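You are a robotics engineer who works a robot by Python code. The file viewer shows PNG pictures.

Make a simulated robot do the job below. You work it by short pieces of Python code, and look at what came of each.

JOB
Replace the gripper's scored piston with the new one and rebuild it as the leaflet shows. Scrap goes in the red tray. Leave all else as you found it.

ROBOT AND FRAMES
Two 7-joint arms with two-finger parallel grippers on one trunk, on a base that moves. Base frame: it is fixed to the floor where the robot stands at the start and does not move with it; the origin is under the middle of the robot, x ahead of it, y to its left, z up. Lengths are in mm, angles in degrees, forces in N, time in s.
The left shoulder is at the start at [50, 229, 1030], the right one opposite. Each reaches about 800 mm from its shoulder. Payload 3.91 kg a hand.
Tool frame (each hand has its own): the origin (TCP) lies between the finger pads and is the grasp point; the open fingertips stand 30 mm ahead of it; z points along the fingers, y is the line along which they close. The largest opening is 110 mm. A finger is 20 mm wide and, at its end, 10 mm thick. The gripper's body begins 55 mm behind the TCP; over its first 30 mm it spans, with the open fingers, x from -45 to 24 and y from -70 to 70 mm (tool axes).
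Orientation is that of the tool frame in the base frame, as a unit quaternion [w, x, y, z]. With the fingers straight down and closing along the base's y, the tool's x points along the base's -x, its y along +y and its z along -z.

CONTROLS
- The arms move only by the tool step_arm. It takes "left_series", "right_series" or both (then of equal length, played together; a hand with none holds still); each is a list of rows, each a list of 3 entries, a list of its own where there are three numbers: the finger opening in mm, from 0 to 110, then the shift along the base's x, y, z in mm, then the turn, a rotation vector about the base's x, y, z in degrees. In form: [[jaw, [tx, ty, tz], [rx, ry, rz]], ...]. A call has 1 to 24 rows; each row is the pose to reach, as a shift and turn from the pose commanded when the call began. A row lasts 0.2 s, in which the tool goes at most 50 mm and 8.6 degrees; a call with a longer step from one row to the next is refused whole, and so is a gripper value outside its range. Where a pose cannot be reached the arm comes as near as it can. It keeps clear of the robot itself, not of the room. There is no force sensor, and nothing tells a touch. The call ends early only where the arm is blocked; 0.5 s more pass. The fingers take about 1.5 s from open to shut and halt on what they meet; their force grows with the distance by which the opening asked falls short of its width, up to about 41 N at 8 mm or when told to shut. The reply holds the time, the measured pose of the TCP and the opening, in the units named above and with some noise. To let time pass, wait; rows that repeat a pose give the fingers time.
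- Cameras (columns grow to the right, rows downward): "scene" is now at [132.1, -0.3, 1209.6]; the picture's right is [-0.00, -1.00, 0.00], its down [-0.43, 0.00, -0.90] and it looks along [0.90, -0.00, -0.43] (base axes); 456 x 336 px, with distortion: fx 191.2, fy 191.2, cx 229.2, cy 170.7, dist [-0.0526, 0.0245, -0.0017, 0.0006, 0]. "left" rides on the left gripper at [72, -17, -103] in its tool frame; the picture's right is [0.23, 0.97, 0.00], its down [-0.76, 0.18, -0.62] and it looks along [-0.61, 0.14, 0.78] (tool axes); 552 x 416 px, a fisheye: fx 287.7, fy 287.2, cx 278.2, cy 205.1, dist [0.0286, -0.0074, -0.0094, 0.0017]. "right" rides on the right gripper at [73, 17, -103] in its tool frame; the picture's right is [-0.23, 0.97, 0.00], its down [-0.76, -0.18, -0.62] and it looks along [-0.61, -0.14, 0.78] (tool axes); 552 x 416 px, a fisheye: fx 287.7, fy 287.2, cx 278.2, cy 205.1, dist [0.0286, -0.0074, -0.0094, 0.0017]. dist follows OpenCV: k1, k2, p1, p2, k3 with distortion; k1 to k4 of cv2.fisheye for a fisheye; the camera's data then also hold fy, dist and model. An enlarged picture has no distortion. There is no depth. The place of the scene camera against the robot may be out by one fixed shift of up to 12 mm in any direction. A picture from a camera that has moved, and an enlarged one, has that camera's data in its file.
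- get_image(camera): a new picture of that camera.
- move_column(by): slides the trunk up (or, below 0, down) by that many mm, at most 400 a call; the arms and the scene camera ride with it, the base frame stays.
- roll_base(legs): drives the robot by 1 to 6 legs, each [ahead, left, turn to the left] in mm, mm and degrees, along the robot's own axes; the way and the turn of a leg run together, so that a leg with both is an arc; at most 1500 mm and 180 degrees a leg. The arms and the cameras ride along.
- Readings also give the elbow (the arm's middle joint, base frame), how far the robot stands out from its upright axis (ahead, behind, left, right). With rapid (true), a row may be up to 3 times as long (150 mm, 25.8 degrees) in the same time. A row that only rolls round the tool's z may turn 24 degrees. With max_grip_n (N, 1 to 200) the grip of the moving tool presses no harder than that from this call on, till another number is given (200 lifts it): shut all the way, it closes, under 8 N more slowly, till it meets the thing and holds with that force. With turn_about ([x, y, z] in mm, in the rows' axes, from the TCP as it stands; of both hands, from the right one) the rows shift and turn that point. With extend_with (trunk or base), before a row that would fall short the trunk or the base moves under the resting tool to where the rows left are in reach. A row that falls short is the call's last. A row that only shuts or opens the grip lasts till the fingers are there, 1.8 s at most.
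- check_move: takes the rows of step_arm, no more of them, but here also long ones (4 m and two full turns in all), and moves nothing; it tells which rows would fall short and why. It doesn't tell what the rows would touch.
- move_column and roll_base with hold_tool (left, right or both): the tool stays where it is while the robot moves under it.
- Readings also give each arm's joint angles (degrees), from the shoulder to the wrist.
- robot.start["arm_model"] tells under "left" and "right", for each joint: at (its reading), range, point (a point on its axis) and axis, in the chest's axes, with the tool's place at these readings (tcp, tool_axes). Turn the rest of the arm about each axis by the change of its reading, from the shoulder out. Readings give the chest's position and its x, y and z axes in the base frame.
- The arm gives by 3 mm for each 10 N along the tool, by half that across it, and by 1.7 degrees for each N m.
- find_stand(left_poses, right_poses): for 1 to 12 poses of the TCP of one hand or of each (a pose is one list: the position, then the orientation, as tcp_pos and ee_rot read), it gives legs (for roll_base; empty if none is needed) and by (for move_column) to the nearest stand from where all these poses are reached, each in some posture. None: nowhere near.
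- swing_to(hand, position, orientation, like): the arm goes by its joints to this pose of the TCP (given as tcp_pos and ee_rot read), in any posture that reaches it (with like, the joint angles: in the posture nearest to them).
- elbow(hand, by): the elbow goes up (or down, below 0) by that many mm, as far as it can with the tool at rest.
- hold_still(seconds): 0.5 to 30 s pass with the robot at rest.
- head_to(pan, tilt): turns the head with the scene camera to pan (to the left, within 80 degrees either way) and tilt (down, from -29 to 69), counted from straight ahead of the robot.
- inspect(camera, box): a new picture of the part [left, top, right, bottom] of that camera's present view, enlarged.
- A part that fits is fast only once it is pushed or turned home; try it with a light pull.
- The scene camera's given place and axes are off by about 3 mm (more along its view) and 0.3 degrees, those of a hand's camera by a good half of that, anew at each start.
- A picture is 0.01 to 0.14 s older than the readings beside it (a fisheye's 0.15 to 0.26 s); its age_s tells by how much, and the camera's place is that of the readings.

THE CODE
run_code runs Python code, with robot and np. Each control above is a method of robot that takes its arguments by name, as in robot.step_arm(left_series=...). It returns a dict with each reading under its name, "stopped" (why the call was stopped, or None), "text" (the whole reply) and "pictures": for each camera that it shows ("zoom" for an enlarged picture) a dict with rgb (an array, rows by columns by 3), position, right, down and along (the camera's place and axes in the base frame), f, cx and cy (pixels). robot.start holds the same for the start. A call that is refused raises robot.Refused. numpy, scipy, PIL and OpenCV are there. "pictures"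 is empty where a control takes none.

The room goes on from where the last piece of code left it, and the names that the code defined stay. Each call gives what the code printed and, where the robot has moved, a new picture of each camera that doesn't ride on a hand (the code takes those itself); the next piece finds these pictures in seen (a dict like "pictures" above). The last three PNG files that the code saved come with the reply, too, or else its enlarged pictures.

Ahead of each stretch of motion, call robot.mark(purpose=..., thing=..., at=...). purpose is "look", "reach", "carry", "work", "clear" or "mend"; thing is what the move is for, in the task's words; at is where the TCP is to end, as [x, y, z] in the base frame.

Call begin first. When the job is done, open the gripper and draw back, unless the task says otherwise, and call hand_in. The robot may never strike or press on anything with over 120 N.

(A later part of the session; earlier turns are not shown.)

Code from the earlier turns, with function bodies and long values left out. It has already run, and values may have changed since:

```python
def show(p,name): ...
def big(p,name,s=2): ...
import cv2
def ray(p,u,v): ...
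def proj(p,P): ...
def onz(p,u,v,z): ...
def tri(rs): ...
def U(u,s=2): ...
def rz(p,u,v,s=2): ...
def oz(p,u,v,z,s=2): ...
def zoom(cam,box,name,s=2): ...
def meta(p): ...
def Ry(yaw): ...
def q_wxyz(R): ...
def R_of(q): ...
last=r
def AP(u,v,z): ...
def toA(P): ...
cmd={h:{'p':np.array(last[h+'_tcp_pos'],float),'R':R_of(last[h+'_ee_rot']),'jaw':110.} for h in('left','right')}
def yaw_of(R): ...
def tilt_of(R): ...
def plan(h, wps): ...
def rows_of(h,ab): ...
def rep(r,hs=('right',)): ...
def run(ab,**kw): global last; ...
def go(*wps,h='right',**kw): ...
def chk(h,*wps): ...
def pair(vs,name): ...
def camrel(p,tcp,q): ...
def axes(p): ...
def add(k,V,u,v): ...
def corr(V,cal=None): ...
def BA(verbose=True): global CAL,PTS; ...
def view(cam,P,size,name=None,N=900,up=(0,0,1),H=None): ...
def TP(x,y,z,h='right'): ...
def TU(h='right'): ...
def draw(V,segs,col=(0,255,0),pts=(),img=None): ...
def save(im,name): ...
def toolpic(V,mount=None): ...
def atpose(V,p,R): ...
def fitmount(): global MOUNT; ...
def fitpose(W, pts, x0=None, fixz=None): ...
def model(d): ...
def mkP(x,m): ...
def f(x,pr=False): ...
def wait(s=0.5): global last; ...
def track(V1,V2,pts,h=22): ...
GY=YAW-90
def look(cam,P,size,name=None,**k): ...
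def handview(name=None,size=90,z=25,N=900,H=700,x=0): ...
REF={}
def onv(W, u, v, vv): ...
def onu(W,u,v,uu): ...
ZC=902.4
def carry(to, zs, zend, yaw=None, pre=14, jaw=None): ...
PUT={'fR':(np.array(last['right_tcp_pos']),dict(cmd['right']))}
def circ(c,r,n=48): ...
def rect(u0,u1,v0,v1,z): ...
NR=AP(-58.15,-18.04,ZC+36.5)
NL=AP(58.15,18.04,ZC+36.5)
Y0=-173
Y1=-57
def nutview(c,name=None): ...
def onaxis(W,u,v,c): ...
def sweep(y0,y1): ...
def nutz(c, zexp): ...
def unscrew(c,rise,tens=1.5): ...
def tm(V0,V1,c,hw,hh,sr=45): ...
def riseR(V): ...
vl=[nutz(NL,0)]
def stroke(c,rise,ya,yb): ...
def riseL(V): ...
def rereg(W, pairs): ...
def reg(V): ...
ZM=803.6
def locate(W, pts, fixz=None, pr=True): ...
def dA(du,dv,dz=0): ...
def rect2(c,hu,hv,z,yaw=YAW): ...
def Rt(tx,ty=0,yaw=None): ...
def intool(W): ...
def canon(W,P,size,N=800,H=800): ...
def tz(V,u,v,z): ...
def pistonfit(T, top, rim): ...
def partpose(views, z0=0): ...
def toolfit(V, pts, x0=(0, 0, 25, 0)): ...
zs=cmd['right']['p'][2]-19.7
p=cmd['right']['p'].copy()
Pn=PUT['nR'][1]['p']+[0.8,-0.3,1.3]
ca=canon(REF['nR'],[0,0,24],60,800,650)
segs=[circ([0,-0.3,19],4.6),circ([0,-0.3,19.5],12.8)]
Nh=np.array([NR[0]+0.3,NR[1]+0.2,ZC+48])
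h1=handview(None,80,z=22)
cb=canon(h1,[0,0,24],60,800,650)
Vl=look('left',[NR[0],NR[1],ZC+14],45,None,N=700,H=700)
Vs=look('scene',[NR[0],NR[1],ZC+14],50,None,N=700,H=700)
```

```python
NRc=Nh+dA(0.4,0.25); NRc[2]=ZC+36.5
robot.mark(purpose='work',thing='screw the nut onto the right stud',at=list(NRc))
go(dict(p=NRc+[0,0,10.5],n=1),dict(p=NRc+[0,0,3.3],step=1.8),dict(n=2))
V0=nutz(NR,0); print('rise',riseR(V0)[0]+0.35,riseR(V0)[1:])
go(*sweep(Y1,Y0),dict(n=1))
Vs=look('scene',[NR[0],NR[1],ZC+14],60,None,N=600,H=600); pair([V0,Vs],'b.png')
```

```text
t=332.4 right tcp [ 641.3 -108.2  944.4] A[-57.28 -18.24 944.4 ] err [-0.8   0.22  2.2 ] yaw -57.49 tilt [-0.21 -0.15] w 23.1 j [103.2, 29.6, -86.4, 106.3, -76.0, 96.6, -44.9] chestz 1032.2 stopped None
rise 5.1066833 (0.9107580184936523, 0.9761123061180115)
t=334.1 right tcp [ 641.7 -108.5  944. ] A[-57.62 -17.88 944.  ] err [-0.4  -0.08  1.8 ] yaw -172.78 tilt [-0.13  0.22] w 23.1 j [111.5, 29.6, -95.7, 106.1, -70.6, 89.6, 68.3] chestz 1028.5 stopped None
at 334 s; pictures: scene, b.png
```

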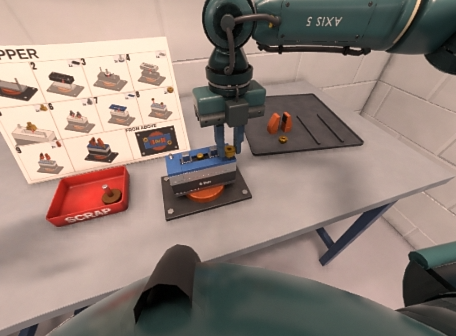

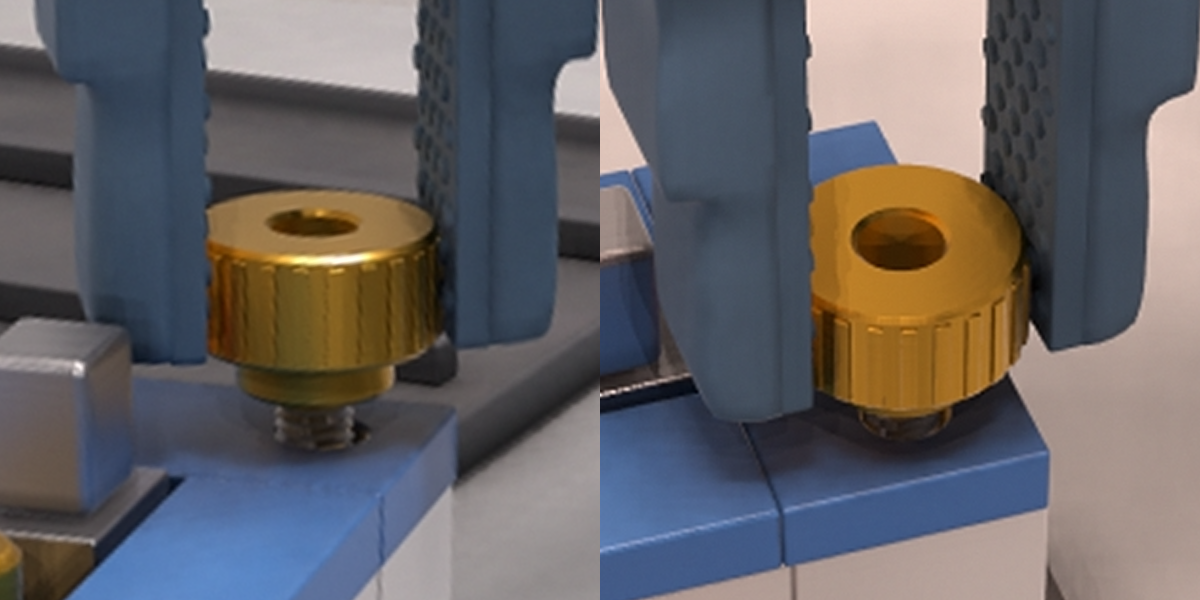

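```python
def sview(c): return look('scene',[c[0],c[1],ZC+14],60,None,N=600,H=600)
def screw(c,rise,push=1.0,frac=1.0,mid=None):
    p=np.array(c)+[0,0,rise]
    w1=[dict(jaw=31),*sweep(yaw_of(cmd['right']['R']),Y1),dict(p=p,n=1)]
    w2=[dict(jaw=0)]+([dict(p=p-[0,0,push],n=1)] if push else [])+[*sweep(Y1,Y1+(Y0-Y1)*frac),dict(n=1)]
    if mid:
        go(*w1); mid(); go(*w2)
    else: go(*w1,*w2)
    return sview(c)
sv=[Vs]
def midR():
    global Vm,risem
    Vm=nutz(NR,0); risem=riseR(Vm)[0]+0.35; print('rise before stroke',risem)
sv.append(screw(NRc,4.7,mid=midR))
def dropS(sv,V,nc,rc):
    n,q=tm(sv[0],V,nc,55,40,sr=90); p,q2=tm(sv[0],V,rc,40,40); return (n[1]-p[1])/7.3,q,q2
print(dropS(sv,sv[-1],(300,240),(430,470))); pair([Vm,sv[-1]],'b.png')
```

```text
t=336.2 right tcp [ 641.5 -108.5  944. ] A[-57.6  -18.07 944.  ] err [-0.6  -0.08  0.4 ] yaw -56.72 tilt [ 0.05 -0.16] w 31.0 j [103.3, 29.6, -86.2, 106.4, -76.1, 96.7, -45.4] chestz 1028.6 stopped None
rise before stroke 4.756716
t=338.5 right tcp [ 641.5 -108.9  943.5] A[-57.99 -18.12 943.5 ] err [-0.6  -0.48  0.9 ] yaw -173.35 tilt [0. 0.] w 23.6 j [111.9, 29.6, -96.2, 106.3, -70.4, 89.3, 69.0] chestz 1028.1 stopped None
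(np.float32(0.3811729), 0.9936280846595764, 0.9958847761154175)
at 338 s; pictures: scene, b.png
```

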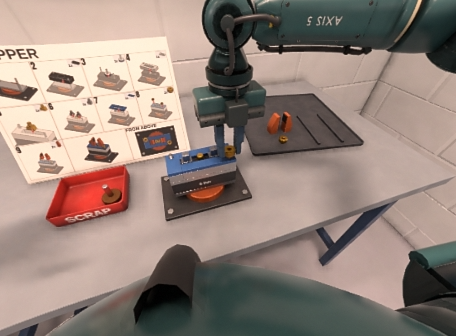

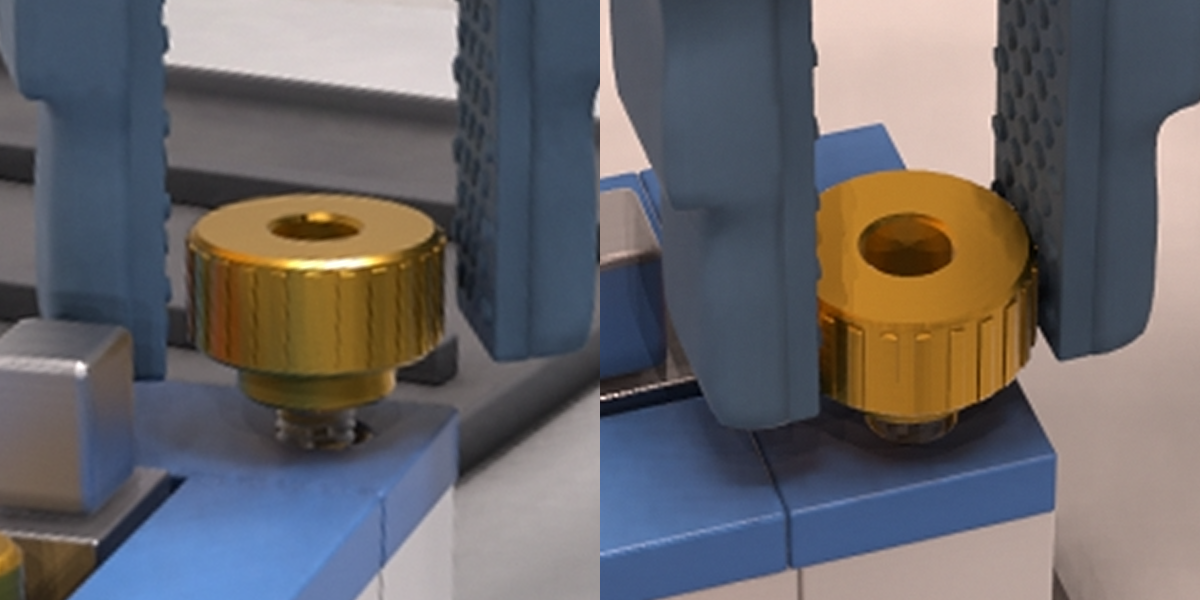

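```python
r0=4.76; rise=r0-dropS(sv,sv[-1],(300,240),(430,470))[0]
for i in range(10):
    sv.append(screw(NRc,rise-0.1,push=0)); dd,q,q2=dropS(sv,sv[-1],(300,240),(430,470)); r2=r0-dd; print('rise %.2f'%r2,q,q2)
    d=rise-r2; rise=r2
    if d<0.25 or rise<0.45: break
pair(sv[-2:],'b.png'); print(len(sv))
```

```text
t=342.5 right tcp [ 642.1 -108.8  944. ] A[-57.96 -17.51 944.  ] err [ 0.   -0.38  0.82] yaw -173.23 tilt [-0.22 -0.13] w 23.6 j [111.3, 29.4, -96.1, 106.4, -70.9, 89.4, 69.0] chestz 1030.5 stopped None
rise 3.91 0.9919533133506775 0.9955266118049622
t=346.5 right tcp [ 642.4 -108.8  943.7] A[-57.99 -17.21 943.7 ] err [ 0.3  -0.38  0.99] yaw -173.12 tilt [-0.11 -0.12] w 23.8 j [111.5, 29.5, -96.3, 106.4, -70.8, 89.2, 68.8] chestz 1032.3 stopped None
rise 3.41 0.989908754825592 0.9952366352081299
t=350.6 right tcp [ 642.1 -109.7  942.1] A[-58.85 -17.61 942.1 ] err [ 0.   -1.28 -0.11] yaw -173.12 tilt [-0.1  -0.24] w 23.8 j [111.8, 29.4, -96.5, 106.4, -70.6, 89.2, 68.8] chestz 1028.7 stopped None
rise 3.10 0.9912945032119751 0.9924742579460144
t=355.0 right tcp [ 641.8 -108.   943.3] A[-57.13 -17.72 943.3 ] err [-0.3   0.42  1.4 ] yaw -173.00 tilt [-0.1  -0.24] w 23.8 j [111.3, 29.5, -96.0, 106.4, -70.9, 89.5, 68.8] chestz 1030.3 stopped None
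rise 2.59 0.9930312037467957 0.9929034113883972
t=359.1 right tcp [ 642.1 -110.2  942.5] A[-59.35 -17.66 942.5 ] err [ 0.   -1.78  1.11] yaw -173.00 tilt [0. 0.] w 23.7 j [111.5, 29.6, -96.2, 106.6, -70.9, 89.1, 68.9] chestz 1029.9 stopped None
rise 2.23 0.9905069470405579 0.9902352690696716
t=363.2 right tcp [ 642.2 -110.2  942.4] A[-59.36 -17.56 942.4 ] err [ 0.1  -1.78  1.37] yaw -172.89 tilt [ 0.01 -0.11] w 23.6 j [110.9, 29.6, -95.5, 106.6, -71.3, 89.7, 69.0] chestz 1029.6 stopped None
rise 1.81 0.9942805767059326 0.9883638024330139
t=367.2 right tcp [ 641.4 -108.1  940.4] A[-57.19 -18.13 940.4 ] err [-0.7   0.32 -0.21] yaw -173.00 tilt [-0.11 -0.12] w 23.5 j [111.1, 29.5, -95.8, 106.4, -71.0, 89.6, 68.8] chestz 1029.0 stopped None
rise 1.40 0.991117000579834 0.9879149198532104
t=371.2 right tcp [ 641.4 -108.   940.1] A[-57.09 -18.12 940.1 ] err [-0.7   0.42 -0.1 ] yaw -173.00 tilt [ 0.01 -0.23] w 23.6 j [110.8, 29.5, -95.8, 106.5, -71.4, 89.6, 68.9] chestz 1029.6 stopped None
rise 0.90 0.9892237186431885 0.9851482510566711
t=375.3 right tcp [ 641.5 -109.2  940.5] A[-58.29 -18.15 940.5 ] err [-0.6  -0.78  0.8 ] yaw -173.00 tilt [ 0.01 -0.11] w 23.7 j [110.5, 29.6, -95.6, 106.6, -71.6, 89.6, 69.0] chestz 1029.8 stopped None
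rise 0.46 0.9936389327049255 0.9823479056358337
t=380.0 right tcp [ 640.6 -108.9  938.4] A[-57.9  -19.01 938.4 ] err [-1.5  -0.48 -0.86] yaw -173.12 tilt [ 0.01 -0.23] w 23.8 j [110.4, 29.6, -95.5, 106.7, -71.7, 89.7, 69.3] chestz 1029.3 stopped None
rise 0.09 0.9927271604537964 0.9796711802482605
12
at 380 s; pictures: scene, b.png
```

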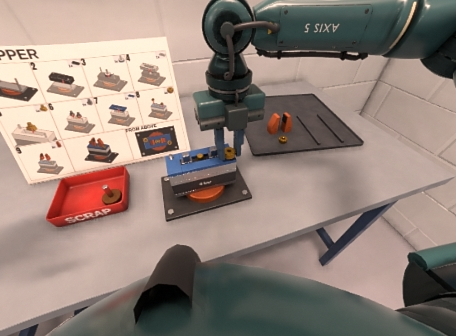

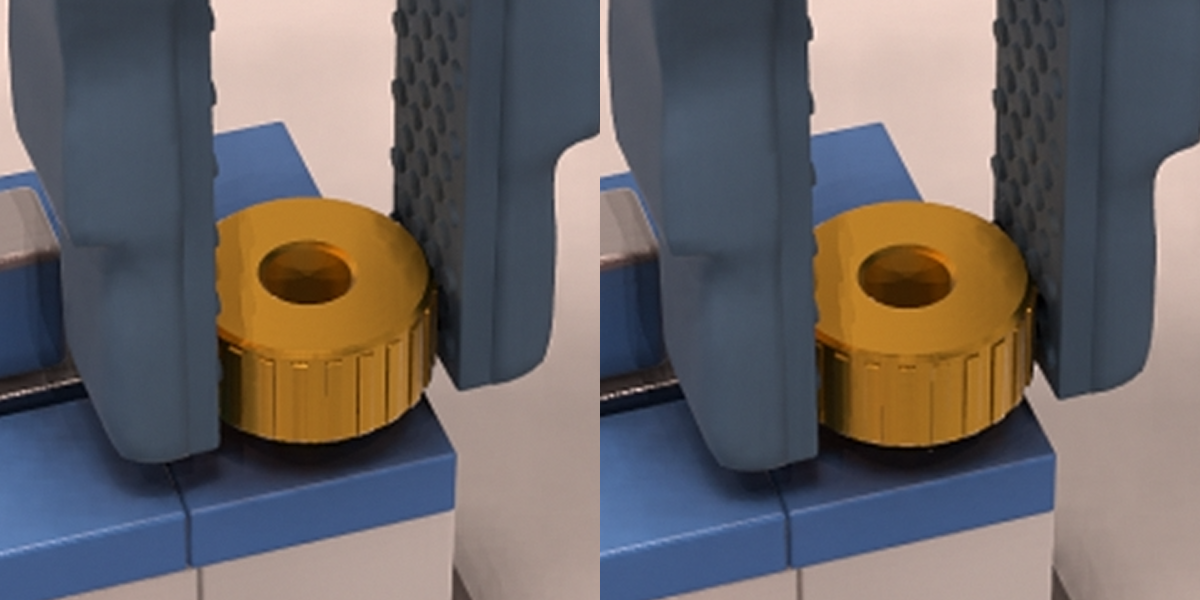

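```python
def knurl():
    h=handview(None,60,z=22,N=700,H=700); T=intool(h)
    th=np.radians(np.arange(-50,50,0.25)); zs=np.linspace(21.5,27.5,7)
    g=cv2.cvtColor(T['rgb'],cv2.COLOR_RGB2GRAY).astype('float32')
    rows=[]
    for z in zs:
        uv=proj(T,np.stack([12.9*np.cos(th),12.9*np.sin(th)+0.1,np.full_like(th,z)],1)).astype('float32')
        rows.append(cv2.remap(g,uv[None,:,0],uv[None,:,1],cv2.INTER_LINEAR)[0])
    s=np.mean(rows,0); s=s-cv2.GaussianBlur(s[None],(0,0),14)[0]
    return s,canon(h,[0,0,24],50,500,500)
def slip(a,b):
    sh=np.arange(-32,33); c=[np.corrcoef(a[40:-40],np.roll(b,-k)[40:-40])[0,1] for k in sh]; k=int(np.argmax(c)); return sh[k]*0.25,round(c[k],2)
go(dict(jaw=31),*sweep(Y0,Y1),dict(p=NRc,n=1),dict(jaw=0),dict(n=1))
Vm=nutz(NR,0); print('rise before',riseR(Vm)[0]+0.35)
k0,i0=knurl()
go(dict(yaw=Y1-36,rstep=12),dict(n=2))
k1,i1=knurl(); print(slip(k0,k1)); pair([i0,i1],'a.png'); show(Vm,'b.png')
```

```text
t=383.3 right tcp [ 641.5 -109.2  940.6] A[-58.29 -18.15 940.6 ] err [-0.6  -0.78  1.7 ] yaw -56.97 tilt [-0.11 -0.2 ] w 23.8 j [101.6, 29.5, -85.1, 106.6, -77.2, 97.5, -44.9] chestz 1030.6 stopped None
rise before 0.17598715
t=384.4 right tcp [ 641.5 -109.2  940.5] A[-58.29 -18.15 940.5 ] err [-0.6  -0.78  1.6 ] yaw -93.16 tilt [-0.25 -0.24] w 23.8 j [104.7, 29.7, -88.4, 106.3, -75.0, 95.1, -9.5] chestz 1028.3 stopped None
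(np.float64(0.0), np.float64(0.86))
at 384 s; pictures: scene, a.png, b.png
```

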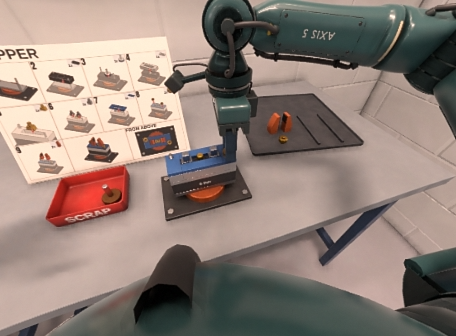

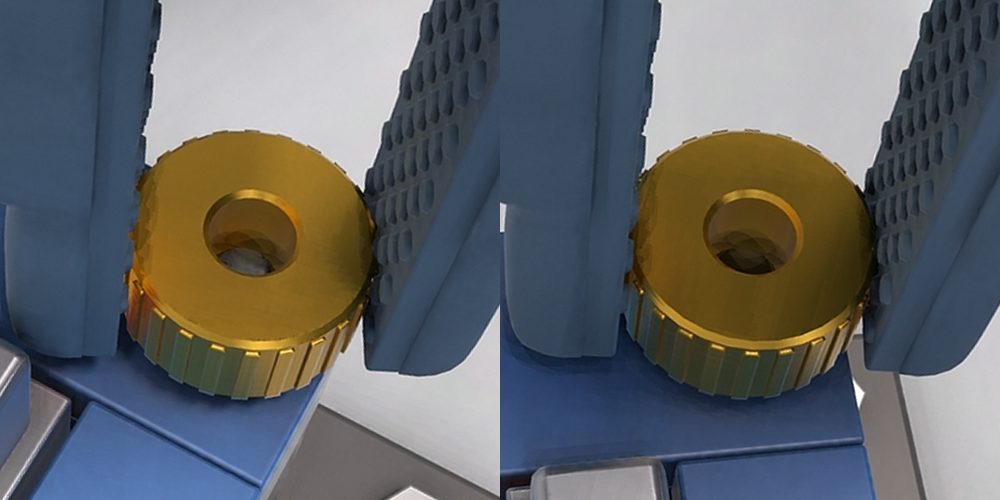

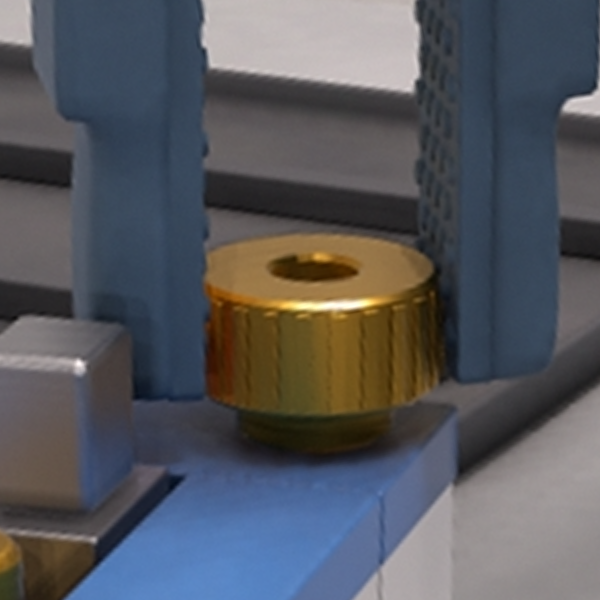

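```python
robot.mark(purpose='work',thing='right knurled nut',at=[float(x) for x in cmd['right']['p']])
def yawm(): return yaw_of(R_of(last['right_ee_rot']))
kp=k1; y=yaw_of(cmd['right']['R']); print(y,yawm())
hist=[]
for i in range(5):
    y-=12
    go(dict(yaw=y,n=1),dict(n=2))
    kn,im=knurl(); s=slip(kp,kn); lag=yawm()-y
    print(round(y,1),'lag',round(lag,2),'slip',s,'tot',slip(k0,kn),last['right_width'],last['right_tcp_pos'],last['stopped'])
    hist.append(im); kp=kn
    if abs(s[0])>=1.5 or abs(lag)>1.5 or s[1]<0.6: break
pair([i1]+hist[-2:],'k.png')
```

```text
-92.99999999999999 -93.16150619054378
t=385.1 right tcp [ 641.4 -109.2  940.5] A[-58.28 -18.25 940.5 ] err [-0.7  -0.78  1.6 ] yaw -104.86 tilt [-0.27 -0.21] w 23.8 j [105.3, 29.7, -89.1, 106.3, -74.6, 94.6, 2.1] chestz 1028.3 stopped None
-105.0 lag 0.14 slip (np.float64(0.0), np.float64(0.96)) tot (np.float64(0.0), np.float64(0.75)) 23.8 [641.4, -109.2, 940.5] None
t=385.8 right tcp [ 641.4 -109.2  940.4] A[-58.28 -18.25 940.4 ] err [-0.7  -0.78  1.5 ] yaw -116.66 tilt [-0.29 -0.18] w 23.8 j [105.9, 29.8, -89.8, 106.3, -74.2, 94.1, 13.7] chestz 1028.3 stopped None
-117.0 lag 0.34 slip (np.float64(0.0), np.float64(0.87)) tot (np.float64(0.0), np.float64(0.73)) 23.8 [641.4, -109.2, 940.4] None
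t=386.6 right tcp [ 641.5 -109.1  940.3] A[-58.19 -18.14 940.3 ] err [-0.6  -0.68  1.4 ] yaw -128.82 tilt [-0.26  0.  ] w 23.8 j [106.5, 29.8, -90.5, 106.4, -73.9, 93.4, 25.8] chestz 1028.3 stopped None
-129.0 lag 0.18 slip (np.float64(-2.25), np.float64(0.81)) tot (np.float64(-2.25), np.float64(0.67)) 23.8 [641.5, -109.1, 940.3] None
at 387 s; pictures: scene, k.png
```

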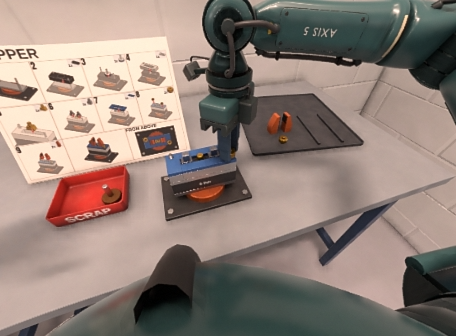

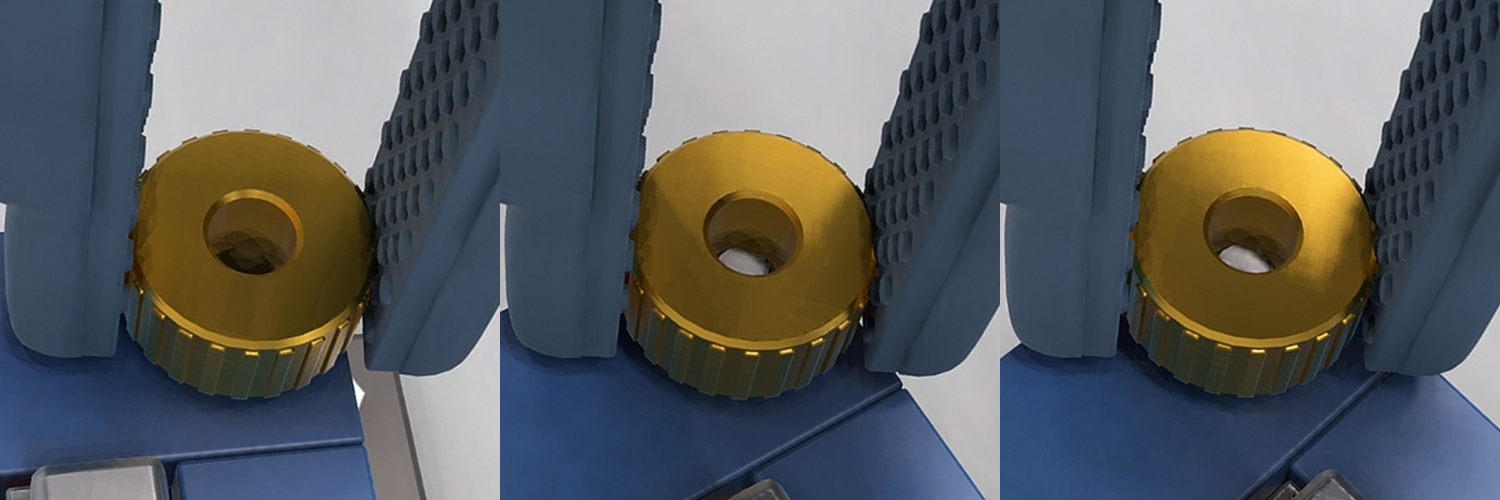

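```python
S0=look('scene',AP(0,0,ZC-20),220,None,N=800,H=600)
y-=10
go(dict(yaw=y,n=1),dict(n=2))
kn,im=knurl(); s=slip(kp,kn); lag=yawm()-y
print(round(y,1),'lag',round(lag,2),'slip',s,'tot',slip(k0,kn),last['right_width'])
pair([hist[-1],im],'k.png'); hist.append(im); kp=kn
S1=look('scene',AP(0,0,ZC-20),220,None,N=800,H=600); pair([S0,S1],'s.png')
```

```text
t=387.3 right tcp [ 641.4 -109.1  940.1] A[-58.18 -18.24 940.1 ] err [-0.7  -0.68  1.2 ] yaw -138.93 tilt [-0.17 -0.19] w 23.2 j [107.7, 29.8, -92.2, 106.5, -73.2, 92.1, 35.7] chestz 1030.3 stopped None
-139.0 lag 0.07 slip (np.float64(5.25), np.float64(0.74)) tot (np.float64(2.75), np.float64(0.67)) 23.2
at 387 s; pictures: scene, k.png, s.png
```

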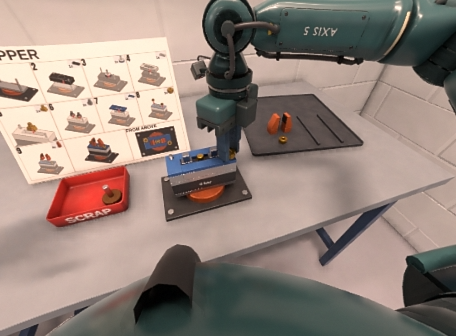

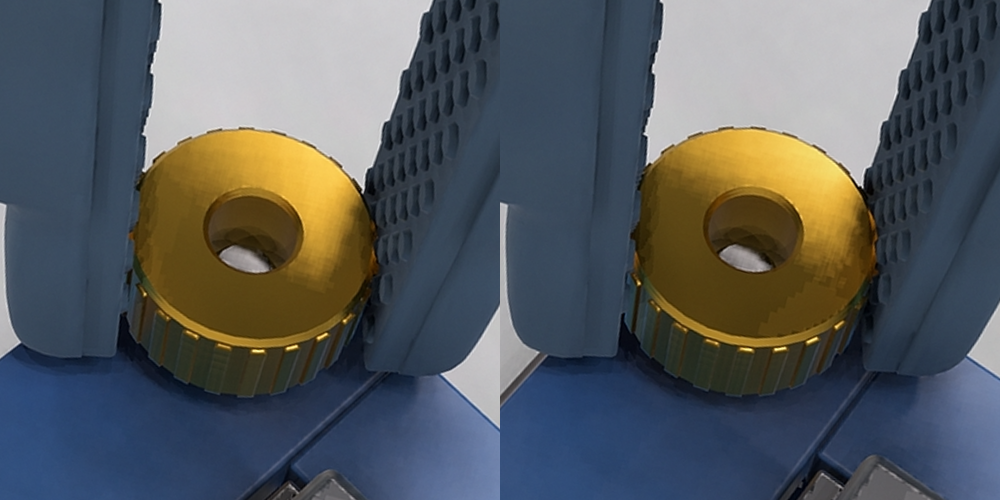

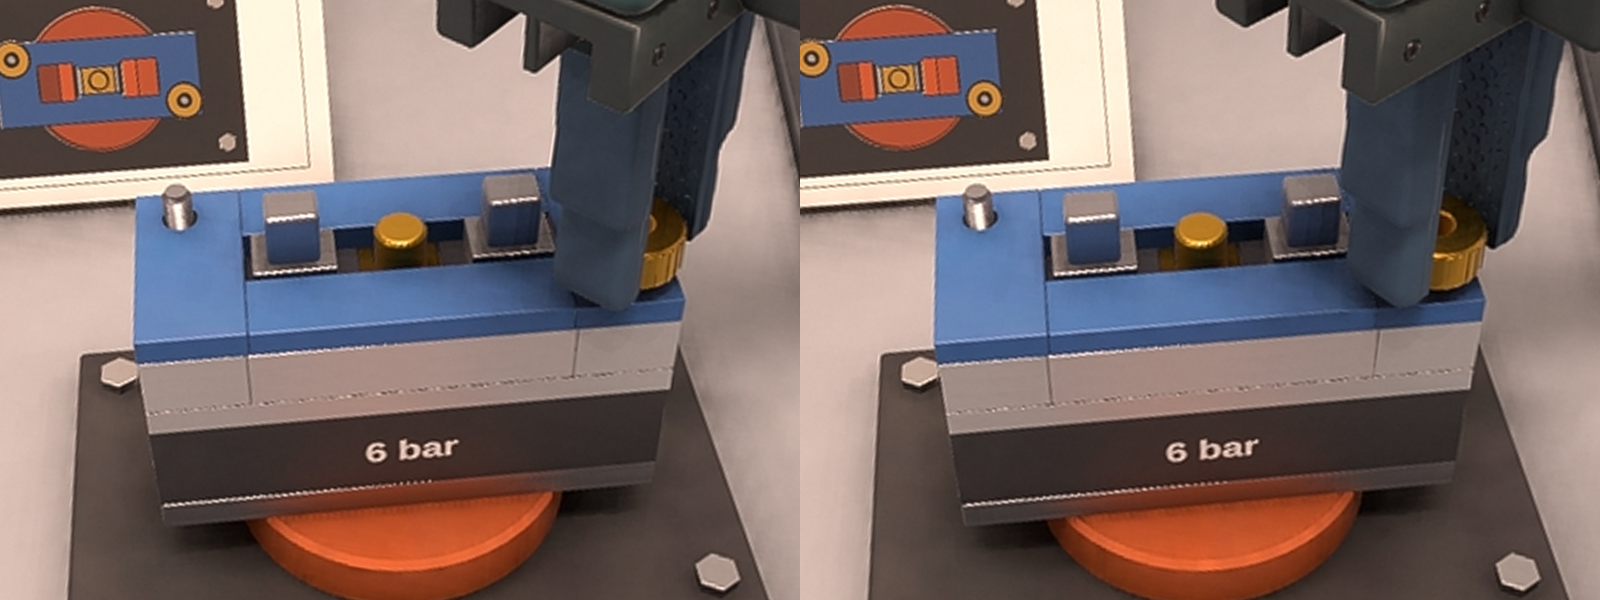

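```python
print(PUT['nL']); print(PUT['nR'])
pn=np.array(PUT['nL'][1]['p'])
print(pn)
V=look('scene',[pn[0],pn[1],ZM+6],160,'m.png',N=800,H=600)
```

```text
(array([ 782.6, -308.8,  838.6]), {'p': array([ 783.  , -308.  ,  837.84]), 'R': Rotation.from_matrix(array([[-0.11,  0.99,  0.  ],
                            [ 0.99,  0.11,  0.  ],
                            [ 0.  ,  0.  , -1.  ]])), 'jaw': 0.0})
(array([ 785.1, -351. ,  839.7]), {'p': array([ 783.  , -350.  ,  838.13]), 'R': Rotation.from_matrix(array([[-0.11,  0.99,  0.  ],
                            [ 0.99,  0.11,  0.  ],
                            [ 0.  ,  0.  , -1.  ]])), 'jaw': 0.0})
[ 783.   -308.    837.84]
at 387 s; pictures: m.png
```

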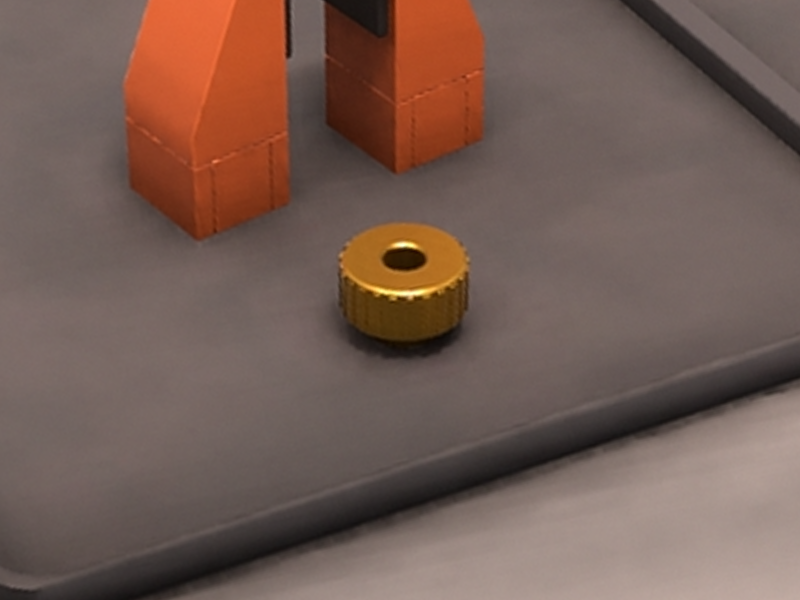

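```python
robot.mark(purpose='clear',thing='right knurled nut',at=[float(NRc[0]),float(NRc[1]),ZC+66])
go(dict(jaw=33),dict(p=[NRc[0],NRc[1]-2,ZC+64],n=1))
gp=pn+[0,0,1.3]
robot.mark(purpose='reach',thing='left knurled nut',at=[float(x) for x in gp])
go(dict(p=[690,-180,ZC+68],yaw=-118,jaw=36),dict(p=[765,-285,935],yaw=-92),dict(p=[gp[0],gp[1],885],yaw=GY),dict(p=gp+[0,0,18],n=1),dict(p=gp,n=1),dict(n=2))
h=handview(None,70,z=24,N=800,H=700)
pair([canon(REF['nL'],[0,0,24],60,800,650),canon(h,[0,0,24],60,800,650)],'c.png')
```

```text
t=388.5 right tcp [ 641.2 -110.3  967.4] A[-59.35 -18.57 967.4 ] err [-0.9   0.12  1.  ] yaw -138.93 tilt [-0.11 -0.04] w 33.3 j [110.0, 29.7, -90.2, 104.7, -70.6, 94.9, 34.9] chestz 1030.3 stopped None
t=391.2 right tcp [ 782.1 -308.6  839.5] A[-271.61  100.28  839.5 ] err [-0.9  -0.6   0.36] yaw -84.09 tilt [-0.08 -0.09] w 36.2 j [92.1, 44.5, -93.6, 79.1, -88.3, 88.3, -61.4] chestz 1031.4 stopped None
at 391 s; pictures: scene, c.png
```

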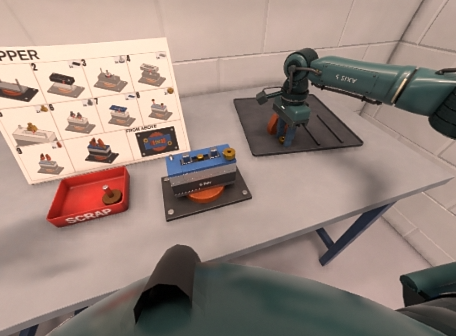

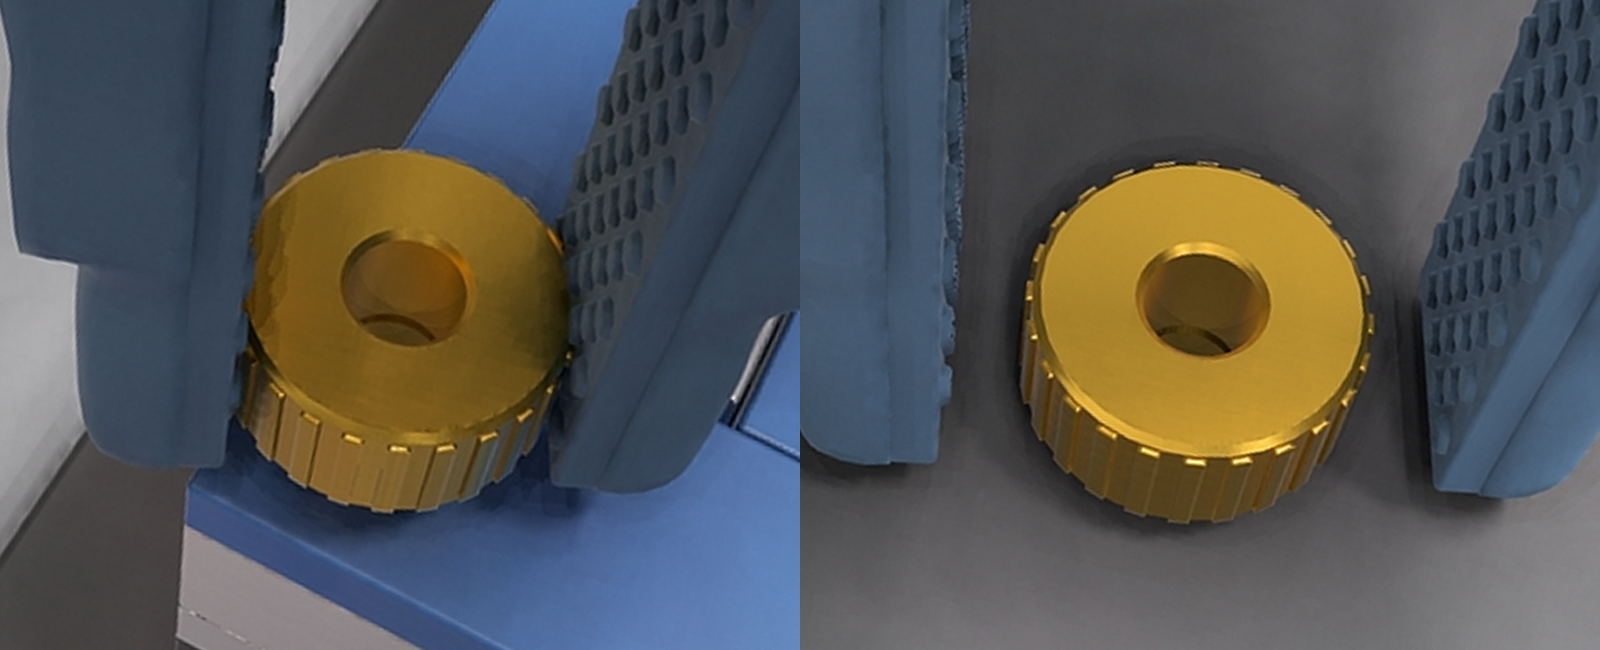

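```python
hov=np.array(NL)+[0,0.3,0]; hov[2]=ZC+50
robot.mark(purpose='carry',thing='left knurled nut',at=[float(x) for x in hov])
go(dict(jaw=0),dict(n=2),dict(d=[0,0,14],n=1),max_grip_n=38)
assert 21<last['right_width']<27
h=handview(None,70,z=24,N=800,H=700)
pair([canon(REF['nL'],[0,0,24],60,800,650),canon(h,[0,0,24],60,800,650)],'c.png')
```

```text
t=392.8 right tcp [ 782.7 -308.4  853.9] A[-271.47  100.9   853.9 ] err [-0.3  -0.4   0.76] yaw -84.09 tilt [-0.08 -0.09] w 23.2 j [93.4, 44.4, -93.0, 79.1, -87.6, 89.9, -61.4] chestz 1031.4 stopped None
at 393 s; pictures: scene, c.png
```

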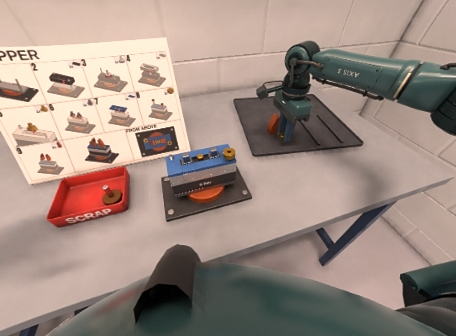

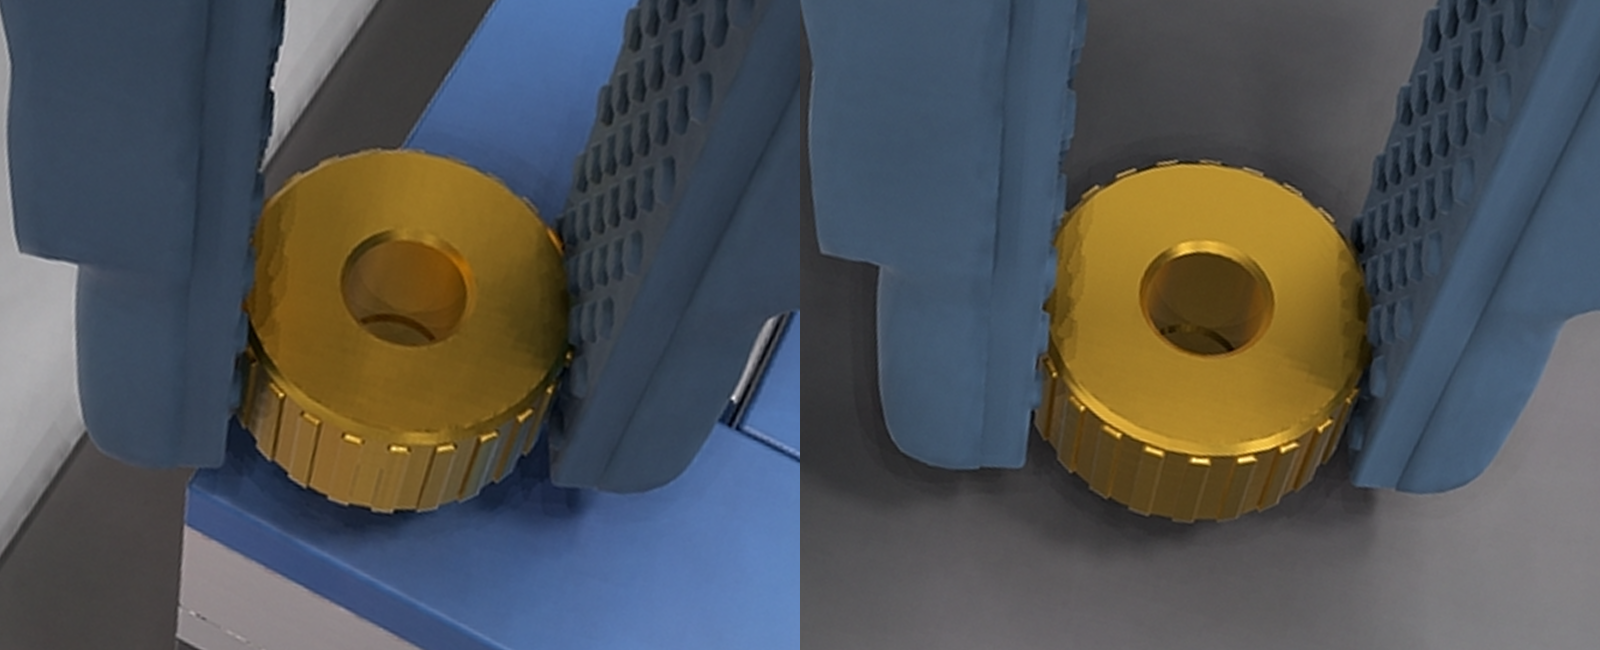

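```python
go(dict(p=[775,-292,915],step=36),dict(p=[745,-225,ZC+62],yaw=-78,step=38),dict(p=[690,-60,ZC+74],yaw=-64,step=42),dict(p=[hov[0]+2,hov[1]-6,ZC+70],yaw=Y1,step=36),dict(p=hov,n=1),dict(n=2))
assert 21<last['right_width']<27
a=look('left',[NL[0],NL[1],ZC+14],60,None,N=700,H=700); b=look('scene',[NL[0],NL[1],ZC+14],60,None,N=700,H=700)
pair([a,b],'ab.png')
h=handview(None,70,z=24,N=800,H=700)
pair([canon(REF['nL'],[0,0,24],60,800,650),canon(h,[0,0,24],60,800,650)],'c.png')
```

```text
t=395.9 right tcp [665.3   9.9 953.6] A[ 57.57  18.27 953.6 ] err [ 0.29 -0.85  1.2 ] yaw -57.13 tilt [-0.21 -0.15] w 23.2 j [104.2, 7.1, -86.6, 84.8, -76.3, 96.4, -43.9] chestz 1029.7 stopped None
at 396 s; pictures: scene, ab.png, c.png
```

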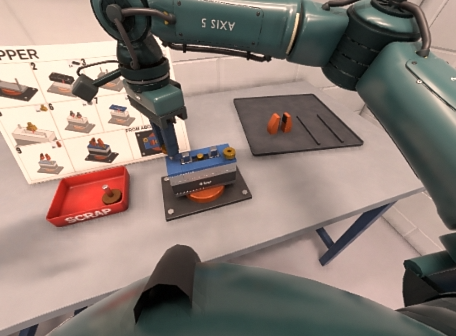

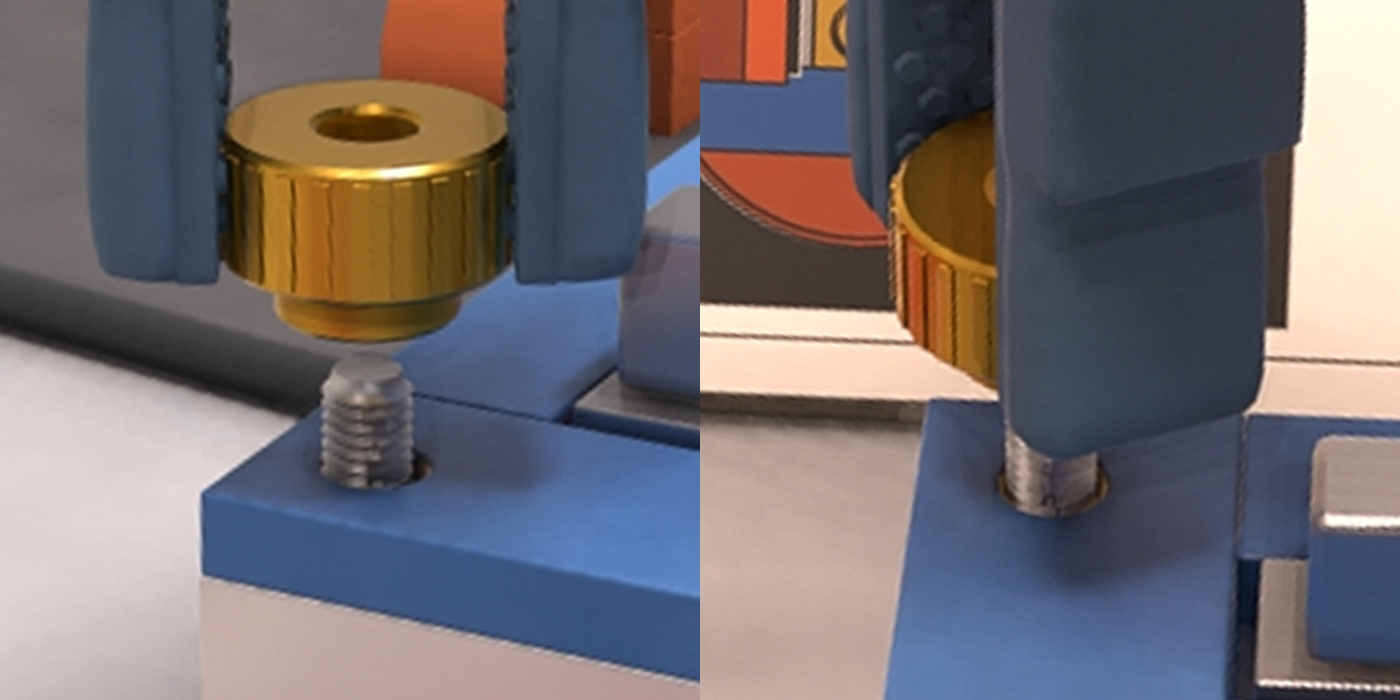

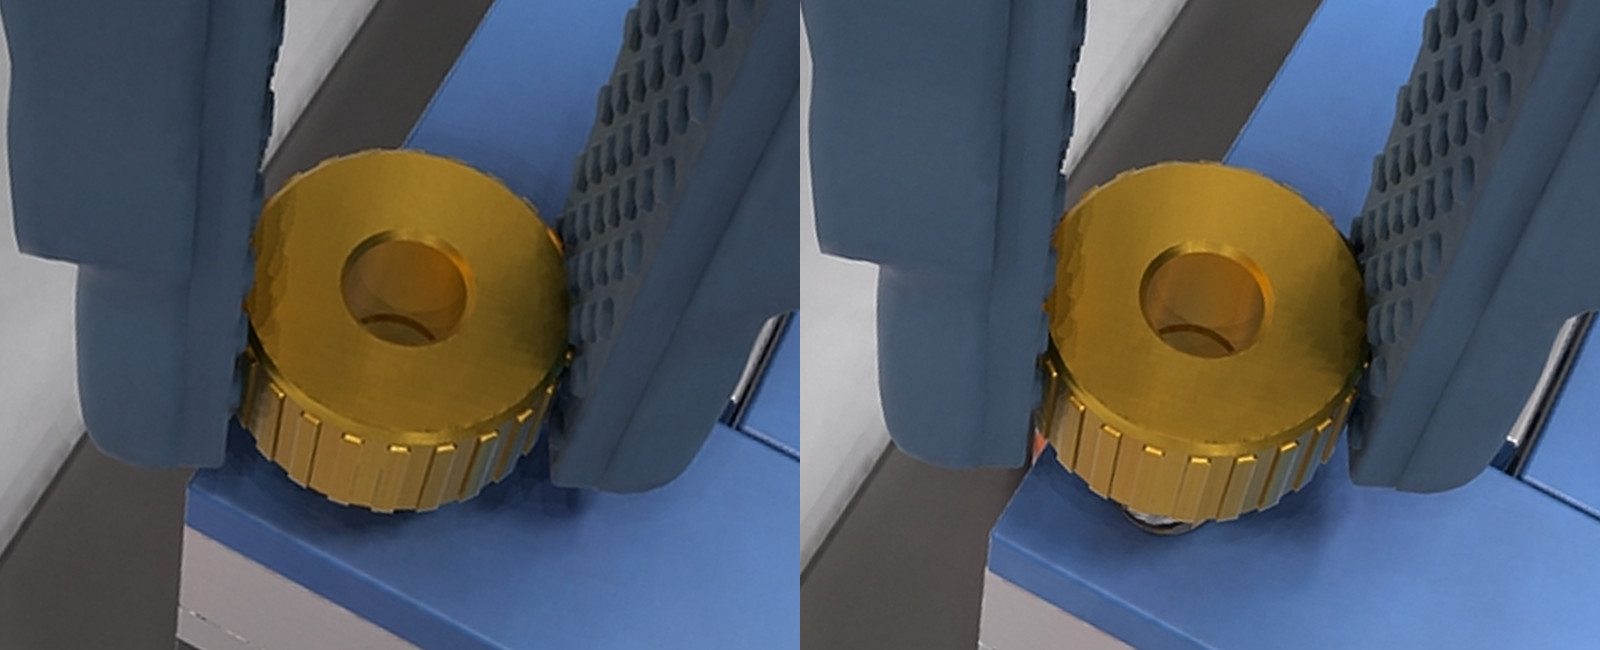

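```python
NLc=np.array([hov[0]+0.4,hov[1]-0.55,ZC+36.5])
robot.mark(purpose='carry',thing='left knurled nut',at=[float(NLc[0]),float(NLc[1]),ZC+39.8])
go(dict(p=[NLc[0],NLc[1],ZC+44.5],n=1),dict(p=[NLc[0],NLc[1],ZC+39.8],n=2),dict(n=2))
V=nutz(NL,0); print(riseL(V))
b=look('scene',[NL[0],NL[1],ZC+14],60,None,N=600,H=600)
pair([vl[0],V,b],'ab.png')
h=handview(None,70,z=24,N=800,H=700)
pair([canon(REF['nL'],[0,0,24],60,800,650),canon(h,[0,0,24],60,800,650)],'c.png')
```

```text
t=397.0 right tcp [665.9  10.3 944.2] A[ 57.91  18.91 944.2 ] err [0.49 0.1  2.  ] yaw -57.13 tilt [-0.11 -0.2 ] w 23.2 j [103.3, 7.3, -87.2, 85.6, -77.1, 95.5, -43.6] chestz 1029.7 stopped None
(np.float32(5.1364765), 0.9800772070884705, 0.9964836239814758)
at 397 s; pictures: scene, ab.png, c.png
```

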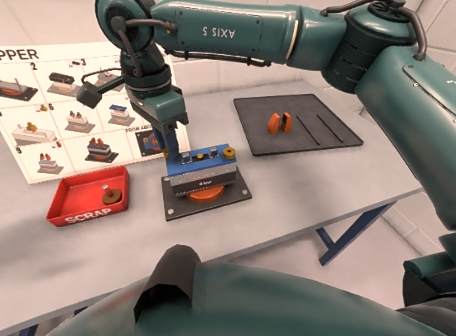

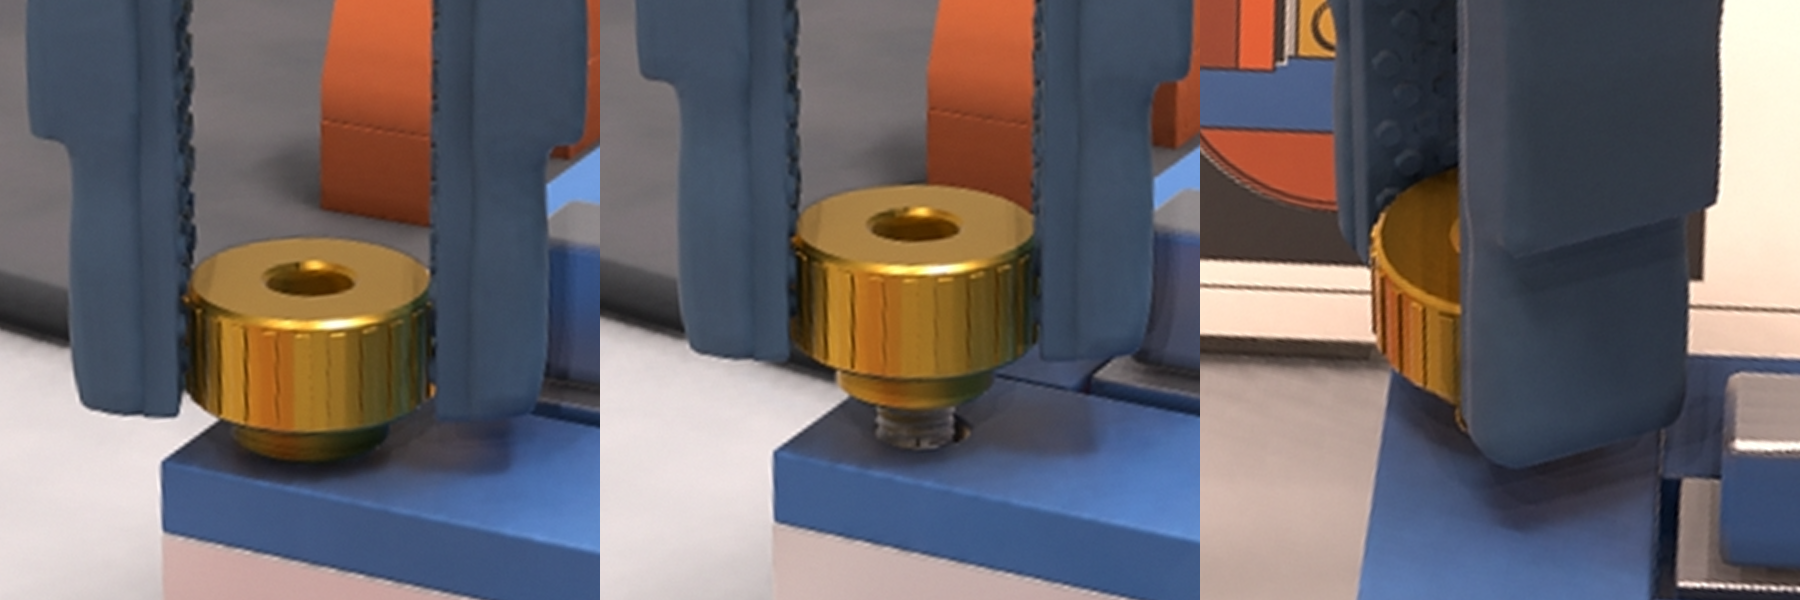

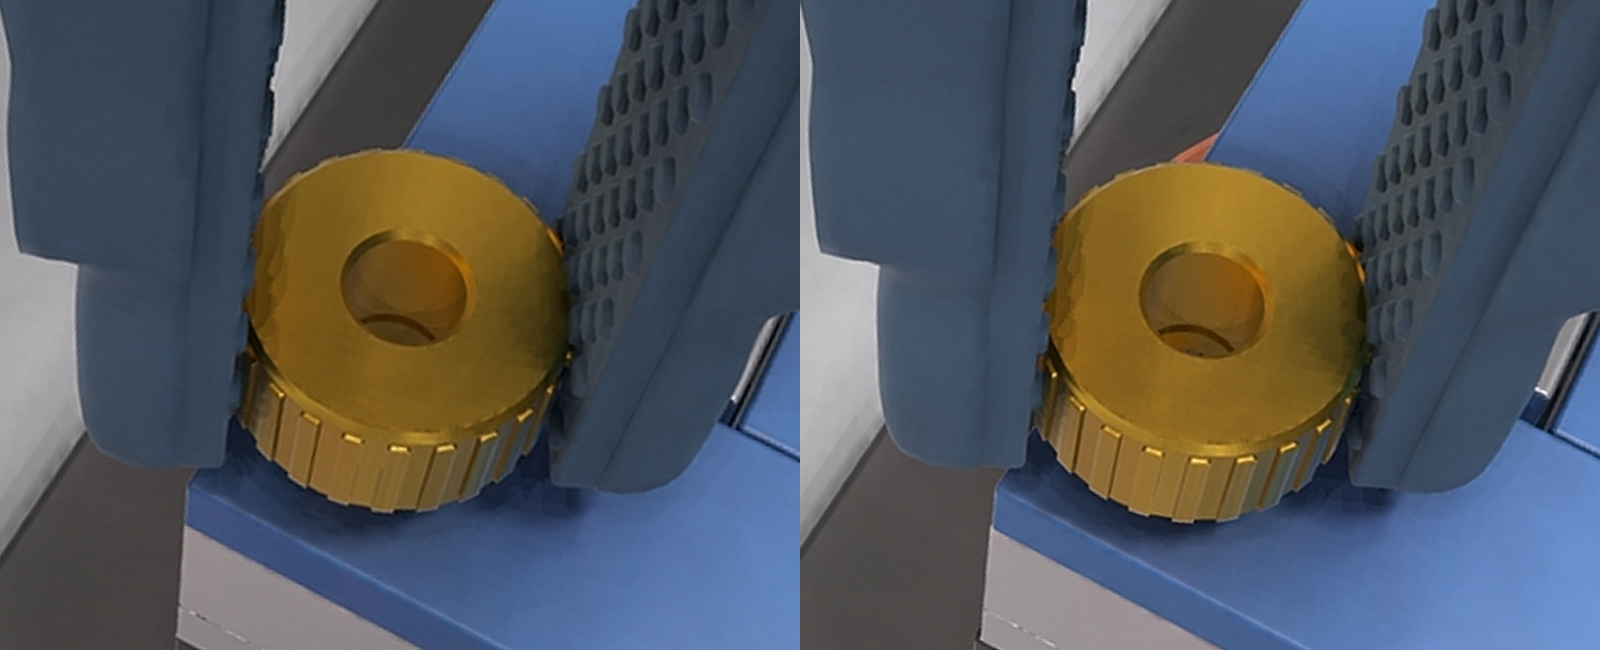

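```python
robot.mark(purpose='work',thing='left knurled nut',at=[float(x) for x in NLc])
go(*sweep(Y1,Y0),dict(n=1))
svl=[sview(NLc)]; RL=[]
def midL():
    V=nutz(NL,0); r=riseL(V); RL.append((r,V)); print('rise',np.round(r,2))
svl.append(screw(NLc,4.4,push=1.0,mid=midL))
pair([RL[-1][1]]+svl,'ab.png')
```

```text
t=398.6 right tcp [664.3  10.9 943.9] A[ 58.68  17.39 943.9 ] err [-1.11  0.7   1.7 ] yaw -173.00 tilt [-0.12  0.11] w 23.2 j [109.9, 7.3, -95.8, 85.9, -69.9, 88.3, 70.3] chestz 1031.1 stopped None
t=400.7 right tcp [664.5  10.7 943.6] A[ 58.45  17.56 943.6 ] err [-0.91  0.5   0.3 ] yaw -56.82 tilt [-0.05 -0.1 ] w 31.3 j [103.5, 7.4, -87.4, 85.7, -76.9, 95.3, -43.9] chestz 1028.8 stopped None
rise [4.72 0.97 1.  ]
t=402.9 right tcp [665.6  10.3 942.9] A[ 57.94  18.61 942.9 ] err [0.19 0.1  0.6 ] yaw -173.23 tilt [-0.11 -0.12] w 23.3 j [110.3, 7.2, -96.1, 85.7, -69.5, 88.2, 70.3] chestz 1030.7 stopped None
at 403 s; pictures: scene, ab.png
```

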